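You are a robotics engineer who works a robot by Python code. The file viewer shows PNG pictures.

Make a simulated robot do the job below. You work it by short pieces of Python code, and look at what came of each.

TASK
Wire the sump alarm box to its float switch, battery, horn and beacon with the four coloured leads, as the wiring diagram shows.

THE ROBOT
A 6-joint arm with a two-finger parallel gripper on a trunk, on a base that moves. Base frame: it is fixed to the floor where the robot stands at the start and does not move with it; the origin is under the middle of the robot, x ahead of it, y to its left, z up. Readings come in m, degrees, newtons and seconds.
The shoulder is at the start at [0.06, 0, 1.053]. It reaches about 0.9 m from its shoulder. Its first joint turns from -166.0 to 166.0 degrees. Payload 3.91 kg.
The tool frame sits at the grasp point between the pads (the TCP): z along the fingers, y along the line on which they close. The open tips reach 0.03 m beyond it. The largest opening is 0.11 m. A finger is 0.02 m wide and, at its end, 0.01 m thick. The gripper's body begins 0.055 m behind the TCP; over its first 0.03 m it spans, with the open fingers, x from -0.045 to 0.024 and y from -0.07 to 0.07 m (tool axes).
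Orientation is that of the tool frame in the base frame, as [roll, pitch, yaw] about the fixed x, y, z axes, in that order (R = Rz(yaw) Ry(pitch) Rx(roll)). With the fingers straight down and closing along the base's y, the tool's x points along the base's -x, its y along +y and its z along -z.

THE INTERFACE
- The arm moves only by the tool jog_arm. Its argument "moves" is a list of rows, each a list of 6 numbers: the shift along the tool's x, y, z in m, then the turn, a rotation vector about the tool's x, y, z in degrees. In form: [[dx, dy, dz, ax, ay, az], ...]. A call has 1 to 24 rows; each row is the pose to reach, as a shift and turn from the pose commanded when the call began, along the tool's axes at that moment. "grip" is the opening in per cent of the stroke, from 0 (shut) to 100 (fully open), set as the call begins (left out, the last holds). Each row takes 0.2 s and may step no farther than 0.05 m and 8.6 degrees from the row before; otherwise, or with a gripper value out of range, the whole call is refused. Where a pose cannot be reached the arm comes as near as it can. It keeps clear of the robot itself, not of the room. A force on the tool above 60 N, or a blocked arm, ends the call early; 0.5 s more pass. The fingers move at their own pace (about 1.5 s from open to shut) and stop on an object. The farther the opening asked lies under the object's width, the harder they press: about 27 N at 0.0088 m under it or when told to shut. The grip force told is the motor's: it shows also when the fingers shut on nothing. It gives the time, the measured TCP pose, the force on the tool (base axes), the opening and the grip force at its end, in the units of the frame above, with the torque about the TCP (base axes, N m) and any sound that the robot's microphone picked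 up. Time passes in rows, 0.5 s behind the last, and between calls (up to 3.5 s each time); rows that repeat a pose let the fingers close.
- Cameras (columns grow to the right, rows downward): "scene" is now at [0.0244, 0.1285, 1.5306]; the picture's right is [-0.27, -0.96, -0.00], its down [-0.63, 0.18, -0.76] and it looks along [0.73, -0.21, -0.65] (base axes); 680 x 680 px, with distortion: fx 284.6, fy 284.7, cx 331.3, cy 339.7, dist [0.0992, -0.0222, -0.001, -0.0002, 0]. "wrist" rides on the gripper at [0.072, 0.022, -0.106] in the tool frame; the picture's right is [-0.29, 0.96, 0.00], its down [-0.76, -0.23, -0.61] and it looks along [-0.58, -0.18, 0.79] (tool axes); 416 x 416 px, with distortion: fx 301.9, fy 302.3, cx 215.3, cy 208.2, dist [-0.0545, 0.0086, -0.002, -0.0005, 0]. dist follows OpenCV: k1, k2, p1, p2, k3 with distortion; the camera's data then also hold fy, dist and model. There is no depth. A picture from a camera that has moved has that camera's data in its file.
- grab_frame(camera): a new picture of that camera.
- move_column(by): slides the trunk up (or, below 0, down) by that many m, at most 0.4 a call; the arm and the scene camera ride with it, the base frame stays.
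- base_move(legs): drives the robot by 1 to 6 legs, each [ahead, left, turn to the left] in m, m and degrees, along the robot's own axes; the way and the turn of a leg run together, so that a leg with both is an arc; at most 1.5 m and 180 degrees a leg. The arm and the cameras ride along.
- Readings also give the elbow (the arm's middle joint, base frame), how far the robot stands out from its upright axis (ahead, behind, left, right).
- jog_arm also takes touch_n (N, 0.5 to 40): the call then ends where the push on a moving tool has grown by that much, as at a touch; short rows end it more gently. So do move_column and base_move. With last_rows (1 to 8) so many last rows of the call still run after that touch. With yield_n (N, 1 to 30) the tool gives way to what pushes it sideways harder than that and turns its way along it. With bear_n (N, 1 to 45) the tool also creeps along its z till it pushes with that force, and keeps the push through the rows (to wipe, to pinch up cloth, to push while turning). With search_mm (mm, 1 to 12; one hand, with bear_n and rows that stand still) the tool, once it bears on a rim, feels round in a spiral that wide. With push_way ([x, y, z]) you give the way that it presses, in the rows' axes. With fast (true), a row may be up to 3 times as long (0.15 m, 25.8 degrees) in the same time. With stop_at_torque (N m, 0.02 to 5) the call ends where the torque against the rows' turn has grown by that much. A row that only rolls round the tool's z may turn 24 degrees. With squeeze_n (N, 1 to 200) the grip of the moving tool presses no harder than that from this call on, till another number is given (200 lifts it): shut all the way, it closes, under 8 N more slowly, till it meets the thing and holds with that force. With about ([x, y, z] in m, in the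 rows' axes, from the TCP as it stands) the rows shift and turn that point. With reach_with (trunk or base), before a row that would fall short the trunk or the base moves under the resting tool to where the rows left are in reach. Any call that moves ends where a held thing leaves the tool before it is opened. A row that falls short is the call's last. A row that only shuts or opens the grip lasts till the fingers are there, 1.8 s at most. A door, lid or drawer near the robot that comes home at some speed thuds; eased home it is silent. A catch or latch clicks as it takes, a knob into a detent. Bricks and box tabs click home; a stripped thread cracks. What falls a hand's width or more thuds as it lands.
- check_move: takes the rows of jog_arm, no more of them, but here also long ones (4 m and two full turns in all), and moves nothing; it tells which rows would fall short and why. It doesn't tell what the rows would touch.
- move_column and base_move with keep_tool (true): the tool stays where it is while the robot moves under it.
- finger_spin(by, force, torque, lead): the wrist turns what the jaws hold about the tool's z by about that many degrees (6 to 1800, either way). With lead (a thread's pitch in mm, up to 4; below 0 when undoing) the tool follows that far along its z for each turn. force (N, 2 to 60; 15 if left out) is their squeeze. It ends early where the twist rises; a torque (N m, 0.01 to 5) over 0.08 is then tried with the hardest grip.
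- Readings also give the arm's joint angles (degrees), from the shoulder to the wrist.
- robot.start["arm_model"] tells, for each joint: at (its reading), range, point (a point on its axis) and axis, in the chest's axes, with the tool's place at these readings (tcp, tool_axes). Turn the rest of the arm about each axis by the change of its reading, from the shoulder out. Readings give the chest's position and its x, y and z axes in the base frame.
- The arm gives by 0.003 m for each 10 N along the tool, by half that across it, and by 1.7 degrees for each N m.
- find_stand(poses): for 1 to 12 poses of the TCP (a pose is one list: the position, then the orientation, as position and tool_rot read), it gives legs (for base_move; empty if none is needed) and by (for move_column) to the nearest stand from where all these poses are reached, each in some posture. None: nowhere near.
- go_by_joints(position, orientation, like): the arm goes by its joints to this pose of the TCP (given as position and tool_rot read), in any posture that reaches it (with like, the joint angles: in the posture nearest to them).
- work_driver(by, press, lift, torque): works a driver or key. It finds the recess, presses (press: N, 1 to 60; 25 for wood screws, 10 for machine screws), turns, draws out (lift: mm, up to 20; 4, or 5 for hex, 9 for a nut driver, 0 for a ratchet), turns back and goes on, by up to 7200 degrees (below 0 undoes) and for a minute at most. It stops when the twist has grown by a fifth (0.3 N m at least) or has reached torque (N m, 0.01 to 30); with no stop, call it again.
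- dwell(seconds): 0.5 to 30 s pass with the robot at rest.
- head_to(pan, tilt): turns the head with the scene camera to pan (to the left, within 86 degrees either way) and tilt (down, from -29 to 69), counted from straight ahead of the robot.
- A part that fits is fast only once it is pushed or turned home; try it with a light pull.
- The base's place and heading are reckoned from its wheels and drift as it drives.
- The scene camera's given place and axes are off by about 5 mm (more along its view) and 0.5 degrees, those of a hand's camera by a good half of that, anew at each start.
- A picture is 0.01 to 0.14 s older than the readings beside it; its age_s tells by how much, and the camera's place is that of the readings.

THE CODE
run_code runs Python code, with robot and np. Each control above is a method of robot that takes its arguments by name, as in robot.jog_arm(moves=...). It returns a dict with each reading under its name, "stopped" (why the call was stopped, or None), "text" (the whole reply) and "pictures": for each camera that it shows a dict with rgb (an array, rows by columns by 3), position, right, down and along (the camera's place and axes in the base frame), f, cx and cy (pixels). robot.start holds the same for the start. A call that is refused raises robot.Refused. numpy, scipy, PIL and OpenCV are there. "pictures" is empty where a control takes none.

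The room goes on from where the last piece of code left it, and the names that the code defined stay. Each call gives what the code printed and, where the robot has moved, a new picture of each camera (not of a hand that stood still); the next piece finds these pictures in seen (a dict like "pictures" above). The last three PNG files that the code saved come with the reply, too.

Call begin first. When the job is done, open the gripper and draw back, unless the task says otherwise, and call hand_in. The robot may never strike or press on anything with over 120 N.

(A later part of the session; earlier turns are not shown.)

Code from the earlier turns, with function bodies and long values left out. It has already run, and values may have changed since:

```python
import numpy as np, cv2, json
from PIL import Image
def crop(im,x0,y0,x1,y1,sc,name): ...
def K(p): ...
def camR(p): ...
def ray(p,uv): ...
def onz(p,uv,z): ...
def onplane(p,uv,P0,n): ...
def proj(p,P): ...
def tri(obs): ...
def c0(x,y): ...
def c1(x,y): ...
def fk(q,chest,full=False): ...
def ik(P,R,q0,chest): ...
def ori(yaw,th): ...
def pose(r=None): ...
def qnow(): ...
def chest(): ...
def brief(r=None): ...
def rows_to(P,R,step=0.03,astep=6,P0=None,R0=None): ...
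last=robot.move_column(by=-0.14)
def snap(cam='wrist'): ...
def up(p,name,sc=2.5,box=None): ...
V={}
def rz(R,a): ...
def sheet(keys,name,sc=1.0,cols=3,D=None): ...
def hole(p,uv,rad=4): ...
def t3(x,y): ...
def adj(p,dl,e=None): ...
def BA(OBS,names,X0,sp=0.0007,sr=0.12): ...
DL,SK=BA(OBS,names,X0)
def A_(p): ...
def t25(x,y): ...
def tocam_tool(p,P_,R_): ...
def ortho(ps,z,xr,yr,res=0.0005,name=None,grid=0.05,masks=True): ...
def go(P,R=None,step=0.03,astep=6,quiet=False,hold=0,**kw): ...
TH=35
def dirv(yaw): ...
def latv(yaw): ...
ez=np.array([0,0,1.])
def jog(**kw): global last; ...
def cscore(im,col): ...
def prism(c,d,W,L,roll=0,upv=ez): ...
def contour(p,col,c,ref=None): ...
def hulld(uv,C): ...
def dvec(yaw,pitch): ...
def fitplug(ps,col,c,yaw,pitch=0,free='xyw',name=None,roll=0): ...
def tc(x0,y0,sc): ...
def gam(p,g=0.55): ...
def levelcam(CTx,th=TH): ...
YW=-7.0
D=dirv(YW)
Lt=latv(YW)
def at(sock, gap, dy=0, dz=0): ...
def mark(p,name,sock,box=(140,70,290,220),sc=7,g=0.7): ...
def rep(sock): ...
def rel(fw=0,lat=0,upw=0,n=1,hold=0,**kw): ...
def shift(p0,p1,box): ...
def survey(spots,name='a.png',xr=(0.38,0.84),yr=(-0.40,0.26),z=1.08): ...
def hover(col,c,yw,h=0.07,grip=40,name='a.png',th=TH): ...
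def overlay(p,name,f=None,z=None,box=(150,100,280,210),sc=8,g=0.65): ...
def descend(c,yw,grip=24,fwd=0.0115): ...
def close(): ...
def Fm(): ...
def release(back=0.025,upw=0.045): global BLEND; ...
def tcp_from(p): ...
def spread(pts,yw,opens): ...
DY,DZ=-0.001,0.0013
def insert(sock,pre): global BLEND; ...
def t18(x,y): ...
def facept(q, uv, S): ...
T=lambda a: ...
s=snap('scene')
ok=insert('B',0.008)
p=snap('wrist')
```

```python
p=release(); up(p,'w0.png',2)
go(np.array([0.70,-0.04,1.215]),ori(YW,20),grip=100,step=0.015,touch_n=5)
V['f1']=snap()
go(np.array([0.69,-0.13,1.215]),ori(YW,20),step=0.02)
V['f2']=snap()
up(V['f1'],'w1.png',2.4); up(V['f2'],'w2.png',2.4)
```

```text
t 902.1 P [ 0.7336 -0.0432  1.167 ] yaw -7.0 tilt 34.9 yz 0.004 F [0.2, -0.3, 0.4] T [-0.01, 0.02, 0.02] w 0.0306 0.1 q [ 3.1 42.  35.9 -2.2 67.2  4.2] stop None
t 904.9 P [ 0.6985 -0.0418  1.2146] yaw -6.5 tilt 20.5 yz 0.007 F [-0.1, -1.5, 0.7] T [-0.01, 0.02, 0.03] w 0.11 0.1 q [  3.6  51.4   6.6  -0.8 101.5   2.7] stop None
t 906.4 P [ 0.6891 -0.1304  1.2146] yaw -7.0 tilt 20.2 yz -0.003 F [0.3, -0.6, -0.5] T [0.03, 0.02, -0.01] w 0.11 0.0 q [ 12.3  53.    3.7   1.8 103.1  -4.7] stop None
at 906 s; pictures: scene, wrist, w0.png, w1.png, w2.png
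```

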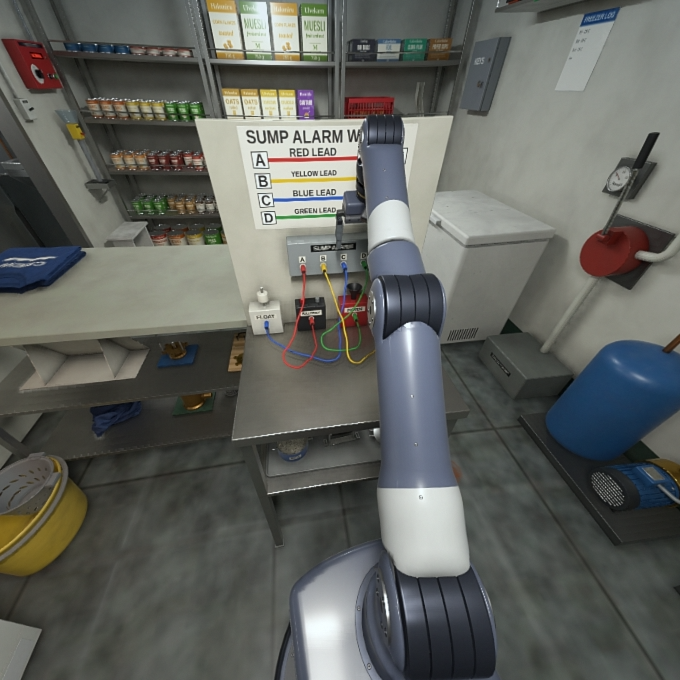

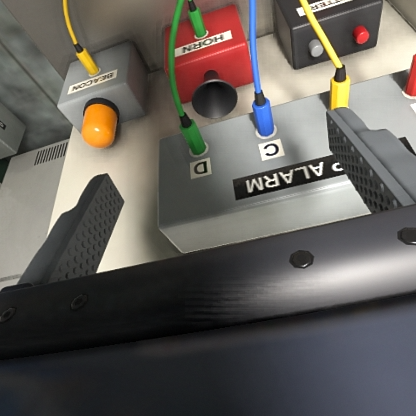

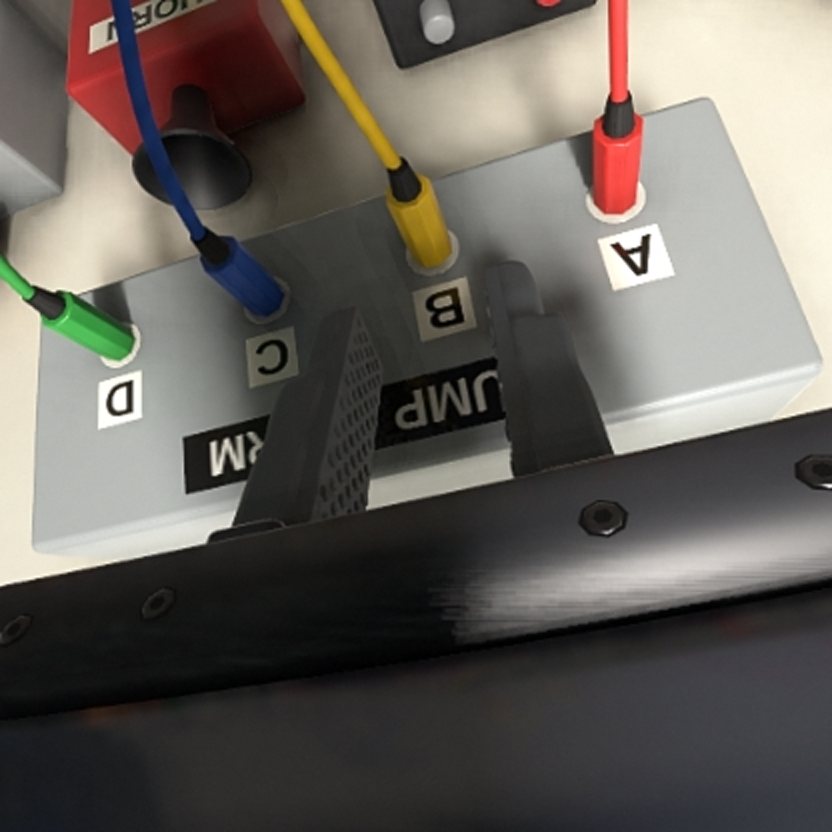

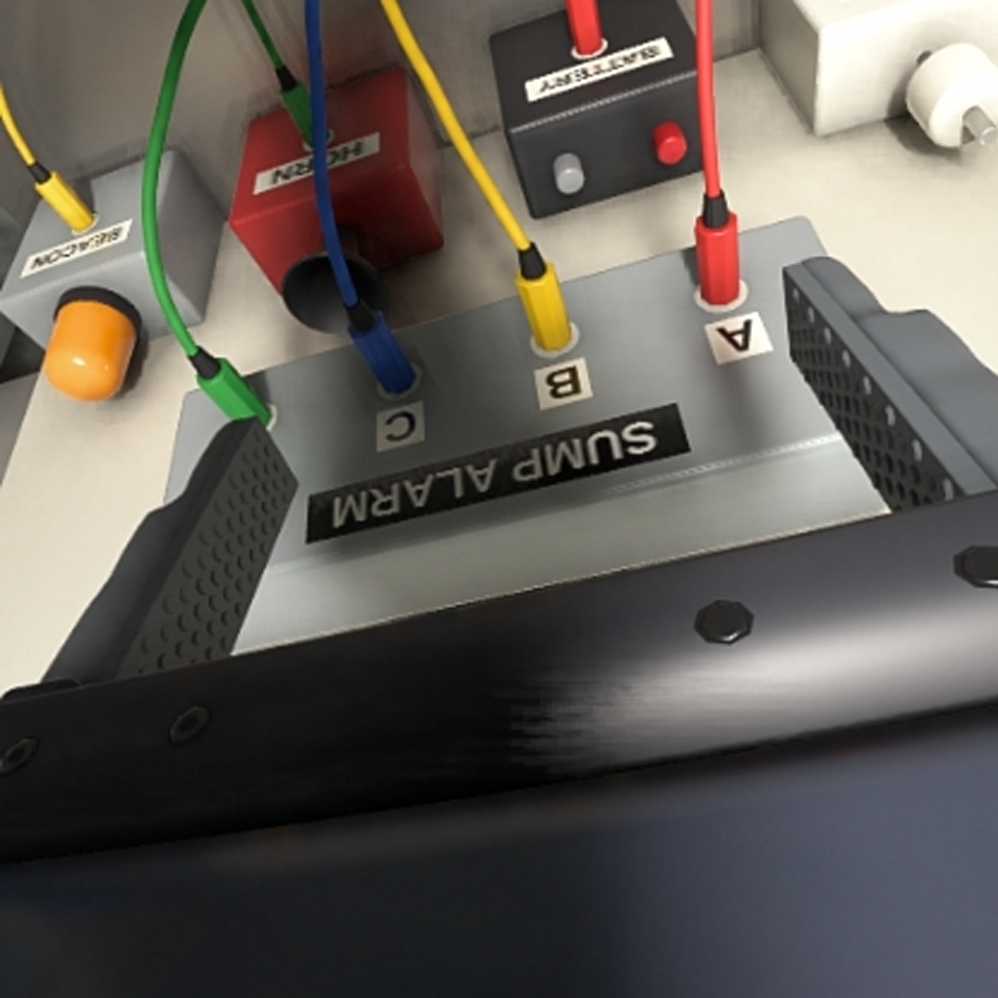

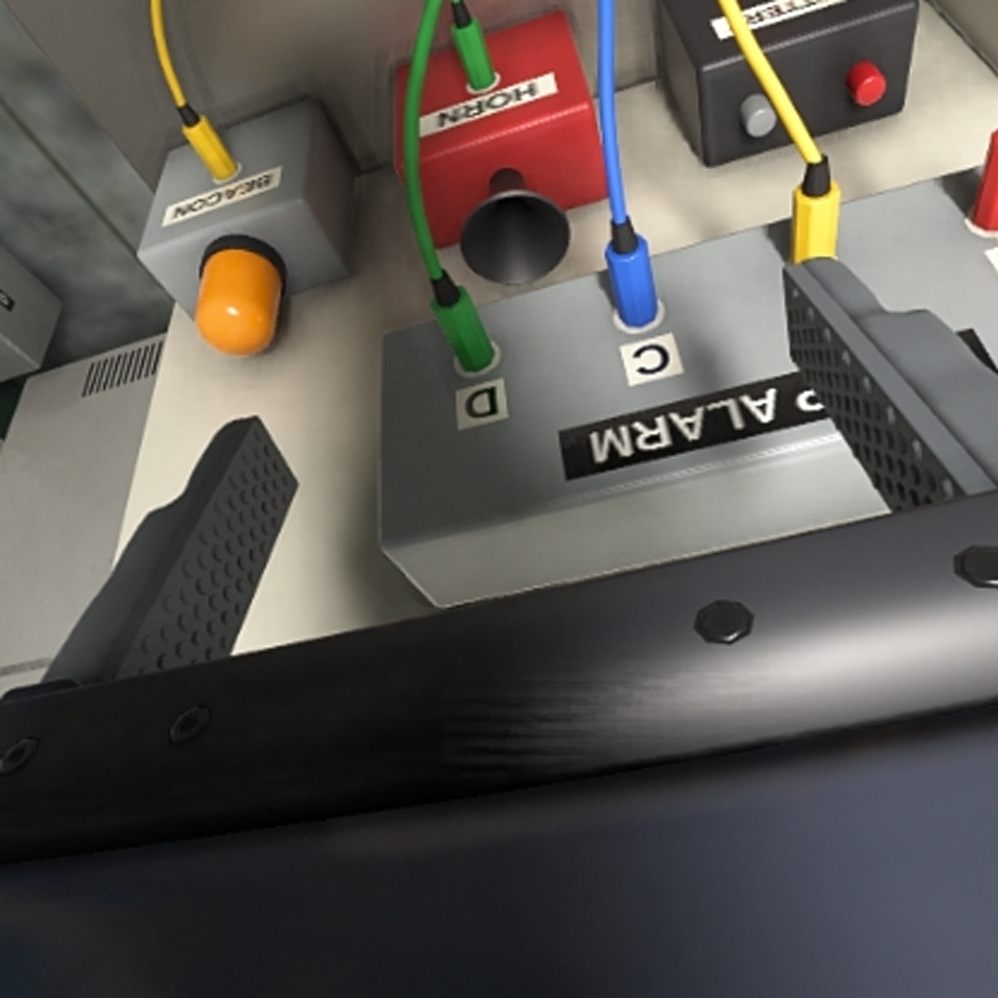

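```python
go(np.array([0.63,-0.20,1.20]),ori(YW,15),step=0.02)
V['f3']=snap()
go(np.array([0.65,0.10,1.20]),ori(YW,15),step=0.03)
V['f4']=snap()
pick=dict(A='f1',B='f1',C='f2',D='f2',float='f4',batt='f4',horn='f3',beac='f3')
ims=[]
for k,v in pick.items():
    q=A_(V[v]); S=SK[k]; uv0=proj(q,S-D*0.015); h=30 if k in 'ABCD' else 22; sc=300/(2*h)
    u0=(np.ravel(uv0)-h).astype(int).clip(0,416-2*h)
    im=cv2.resize(gam(q,0.8)['rgb'][u0[1]:u0[1]+2*h,u0[0]:u0[0]+2*h],(300,300),interpolation=cv2.INTER_CUBIC)
    T=lambda a:tuple(int(round(t)) for t in (np.ravel(a)-u0+.5)*sc-.5)
    for a in np.radians(np.arange(0,360,15)):
        r_=Lt*np.cos(a)+ez*np.sin(a)
        cv2.circle(im,T(proj(q,S+r_*0.009)),1,(255,0,255),-1)
        cv2.circle(im,T(proj(q,S+r_*0.0065-D*0.030)),1,(0,255,255),-1)
    cv2.putText(im,k,(5,20),0,0.7,(255,255,255),2); ims.append(im)
Image.fromarray(np.vstack([np.hstack(ims[:4]),np.hstack(ims[4:])])).save('chk.png')
```

```text
t 908.3 P [ 0.6288 -0.2021  1.1995] yaw -7.0 tilt 15.0 yz 0.005 F [-0.5, -0.4, 0.7] T [0.04, 0.01, -0.03] w 0.11 0.1 q [ 20.9  44.2  21.7   3.9  99.5 -12.8] stop None
t 911.6 P [0.6512 0.098  1.198 ] yaw -7.0 tilt 15.1 yz 0.000 F [0.1, -0.5, 0.5] T [0.0, -0.01, -0.01] w 0.11 0.1 q [-11.   43.   23.5  -4.5  99.   16.6] stop None
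at 912 s; pictures: scene, wrist, chk.png
```

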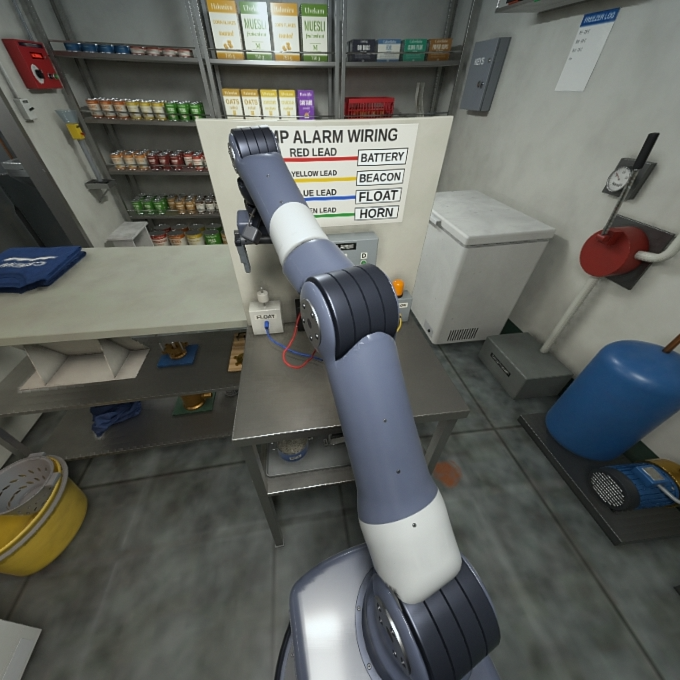

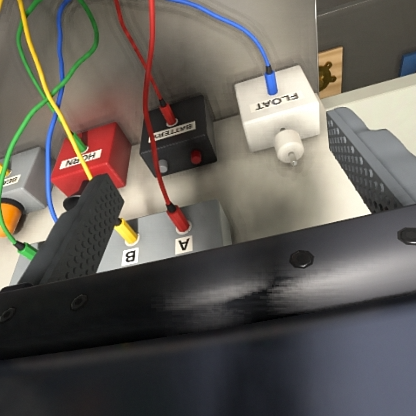

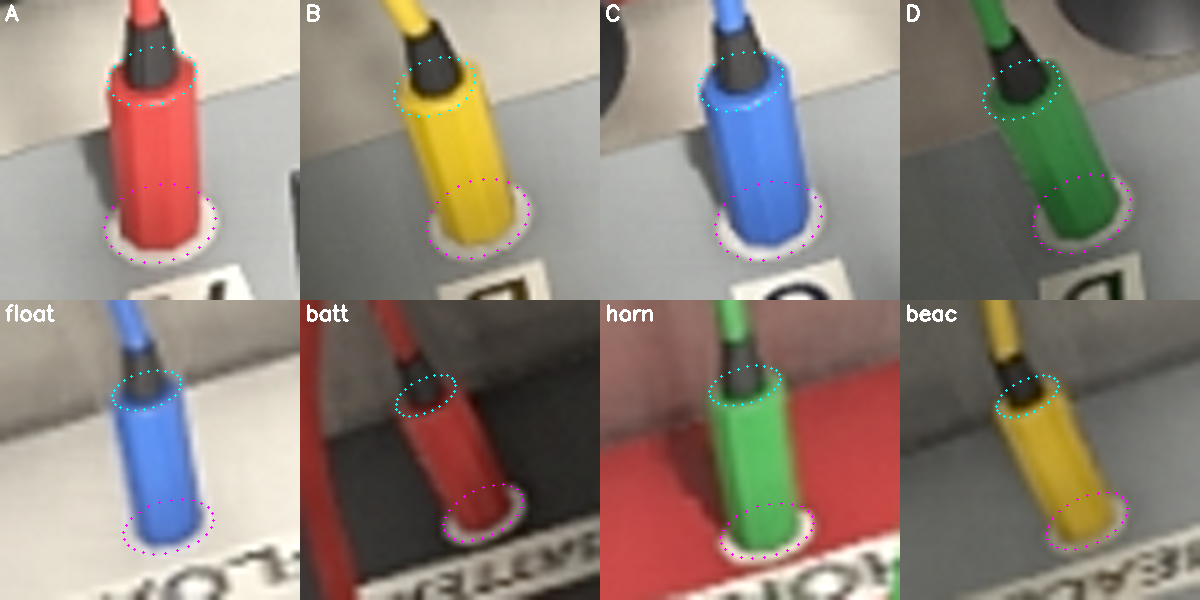

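```python
go(np.array([0.52,0.0,1.26]),ori(YW,30),step=0.025)
go(np.array([0.43,-0.34,1.24]),ori(-15,30),step=0.03)
r=robot.dwell(seconds=4); print(r['text'][:500])
s=snap('scene'); up(s,'s.png',3.6,box=(220,110,470,400))
```

```text
t 913.5 P [ 0.5202 -0.0009  1.2597] yaw -6.7 tilt 29.9 yz 0.000 F [0.6, -0.3, -0.6] T [-0.01, 0.03, 0.02] w 0.11 0.1 q [-1.6  9.2 63.7 -4.2 77.5  8.2] stop None
t 917.0 P [ 0.4295 -0.3405  1.2404] yaw -14.9 tilt 29.8 yz 0.002 F [-0.2, 0.4, -0.3] T [0.02, -0.01, 0.04] w 0.11 0.1 q [ 49.3  17.9  56.9  16.7  80.3 -33.6] stop None
time: 921.0
position: [0.4296, -0.3405, 1.2405]
tool_rot: [179.9, 29.8, 165.1]
force: [-0.2, 0.7, 0.1]
mean force: [0.02, -0.04, -0.06]
wrist_torque: [0.0, -0.01, 0.02]
grip_width: 0.11
grip_force: 0.1
joint angles: [49.3, 17.9, 0.0, 56.9, 16.7, 80.3, -33.6]
elbow: [0.1158, -0.0595, 1.3588]
trunk travel left (down, up): [-0.445, 0.145]
robot x, y, heading: [-0.0009, 0.0008, -0.1]
stands out: [0.469, 0.296, 0.296, 0.411]
chest position: [0.0005, -0.0018, 1.0042]
chest axes: [[1.0, 0.0, -0.0003],
at 921 s; pictures: scene, wrist, s.png
```

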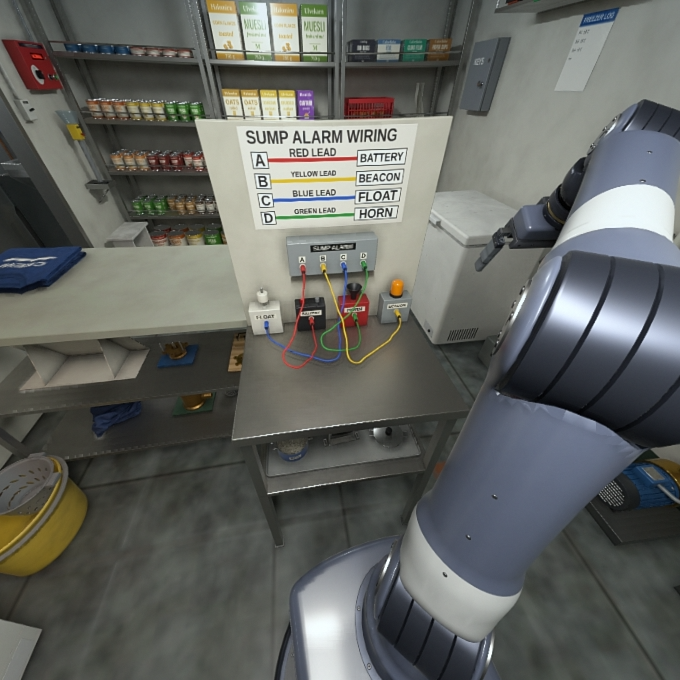

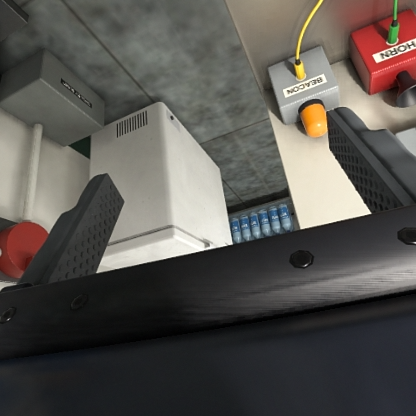

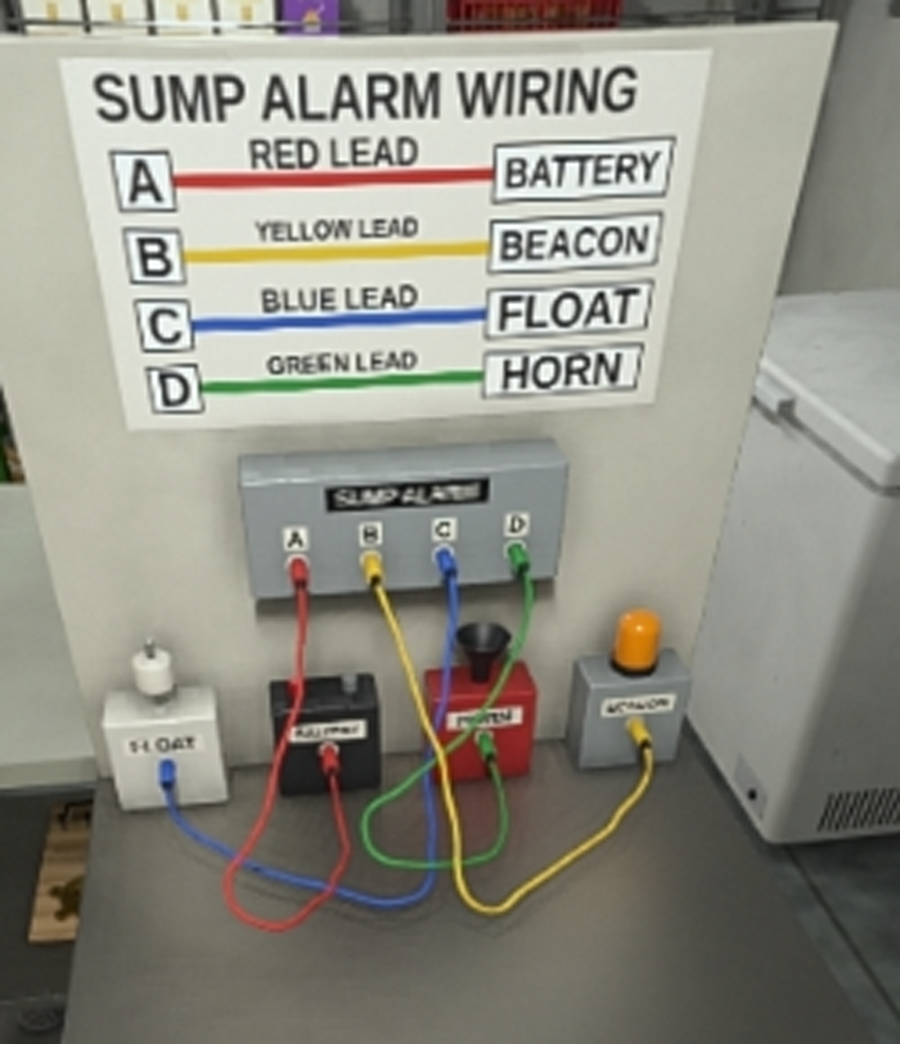

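Request:
hand_in()

```text
Handed in.
```

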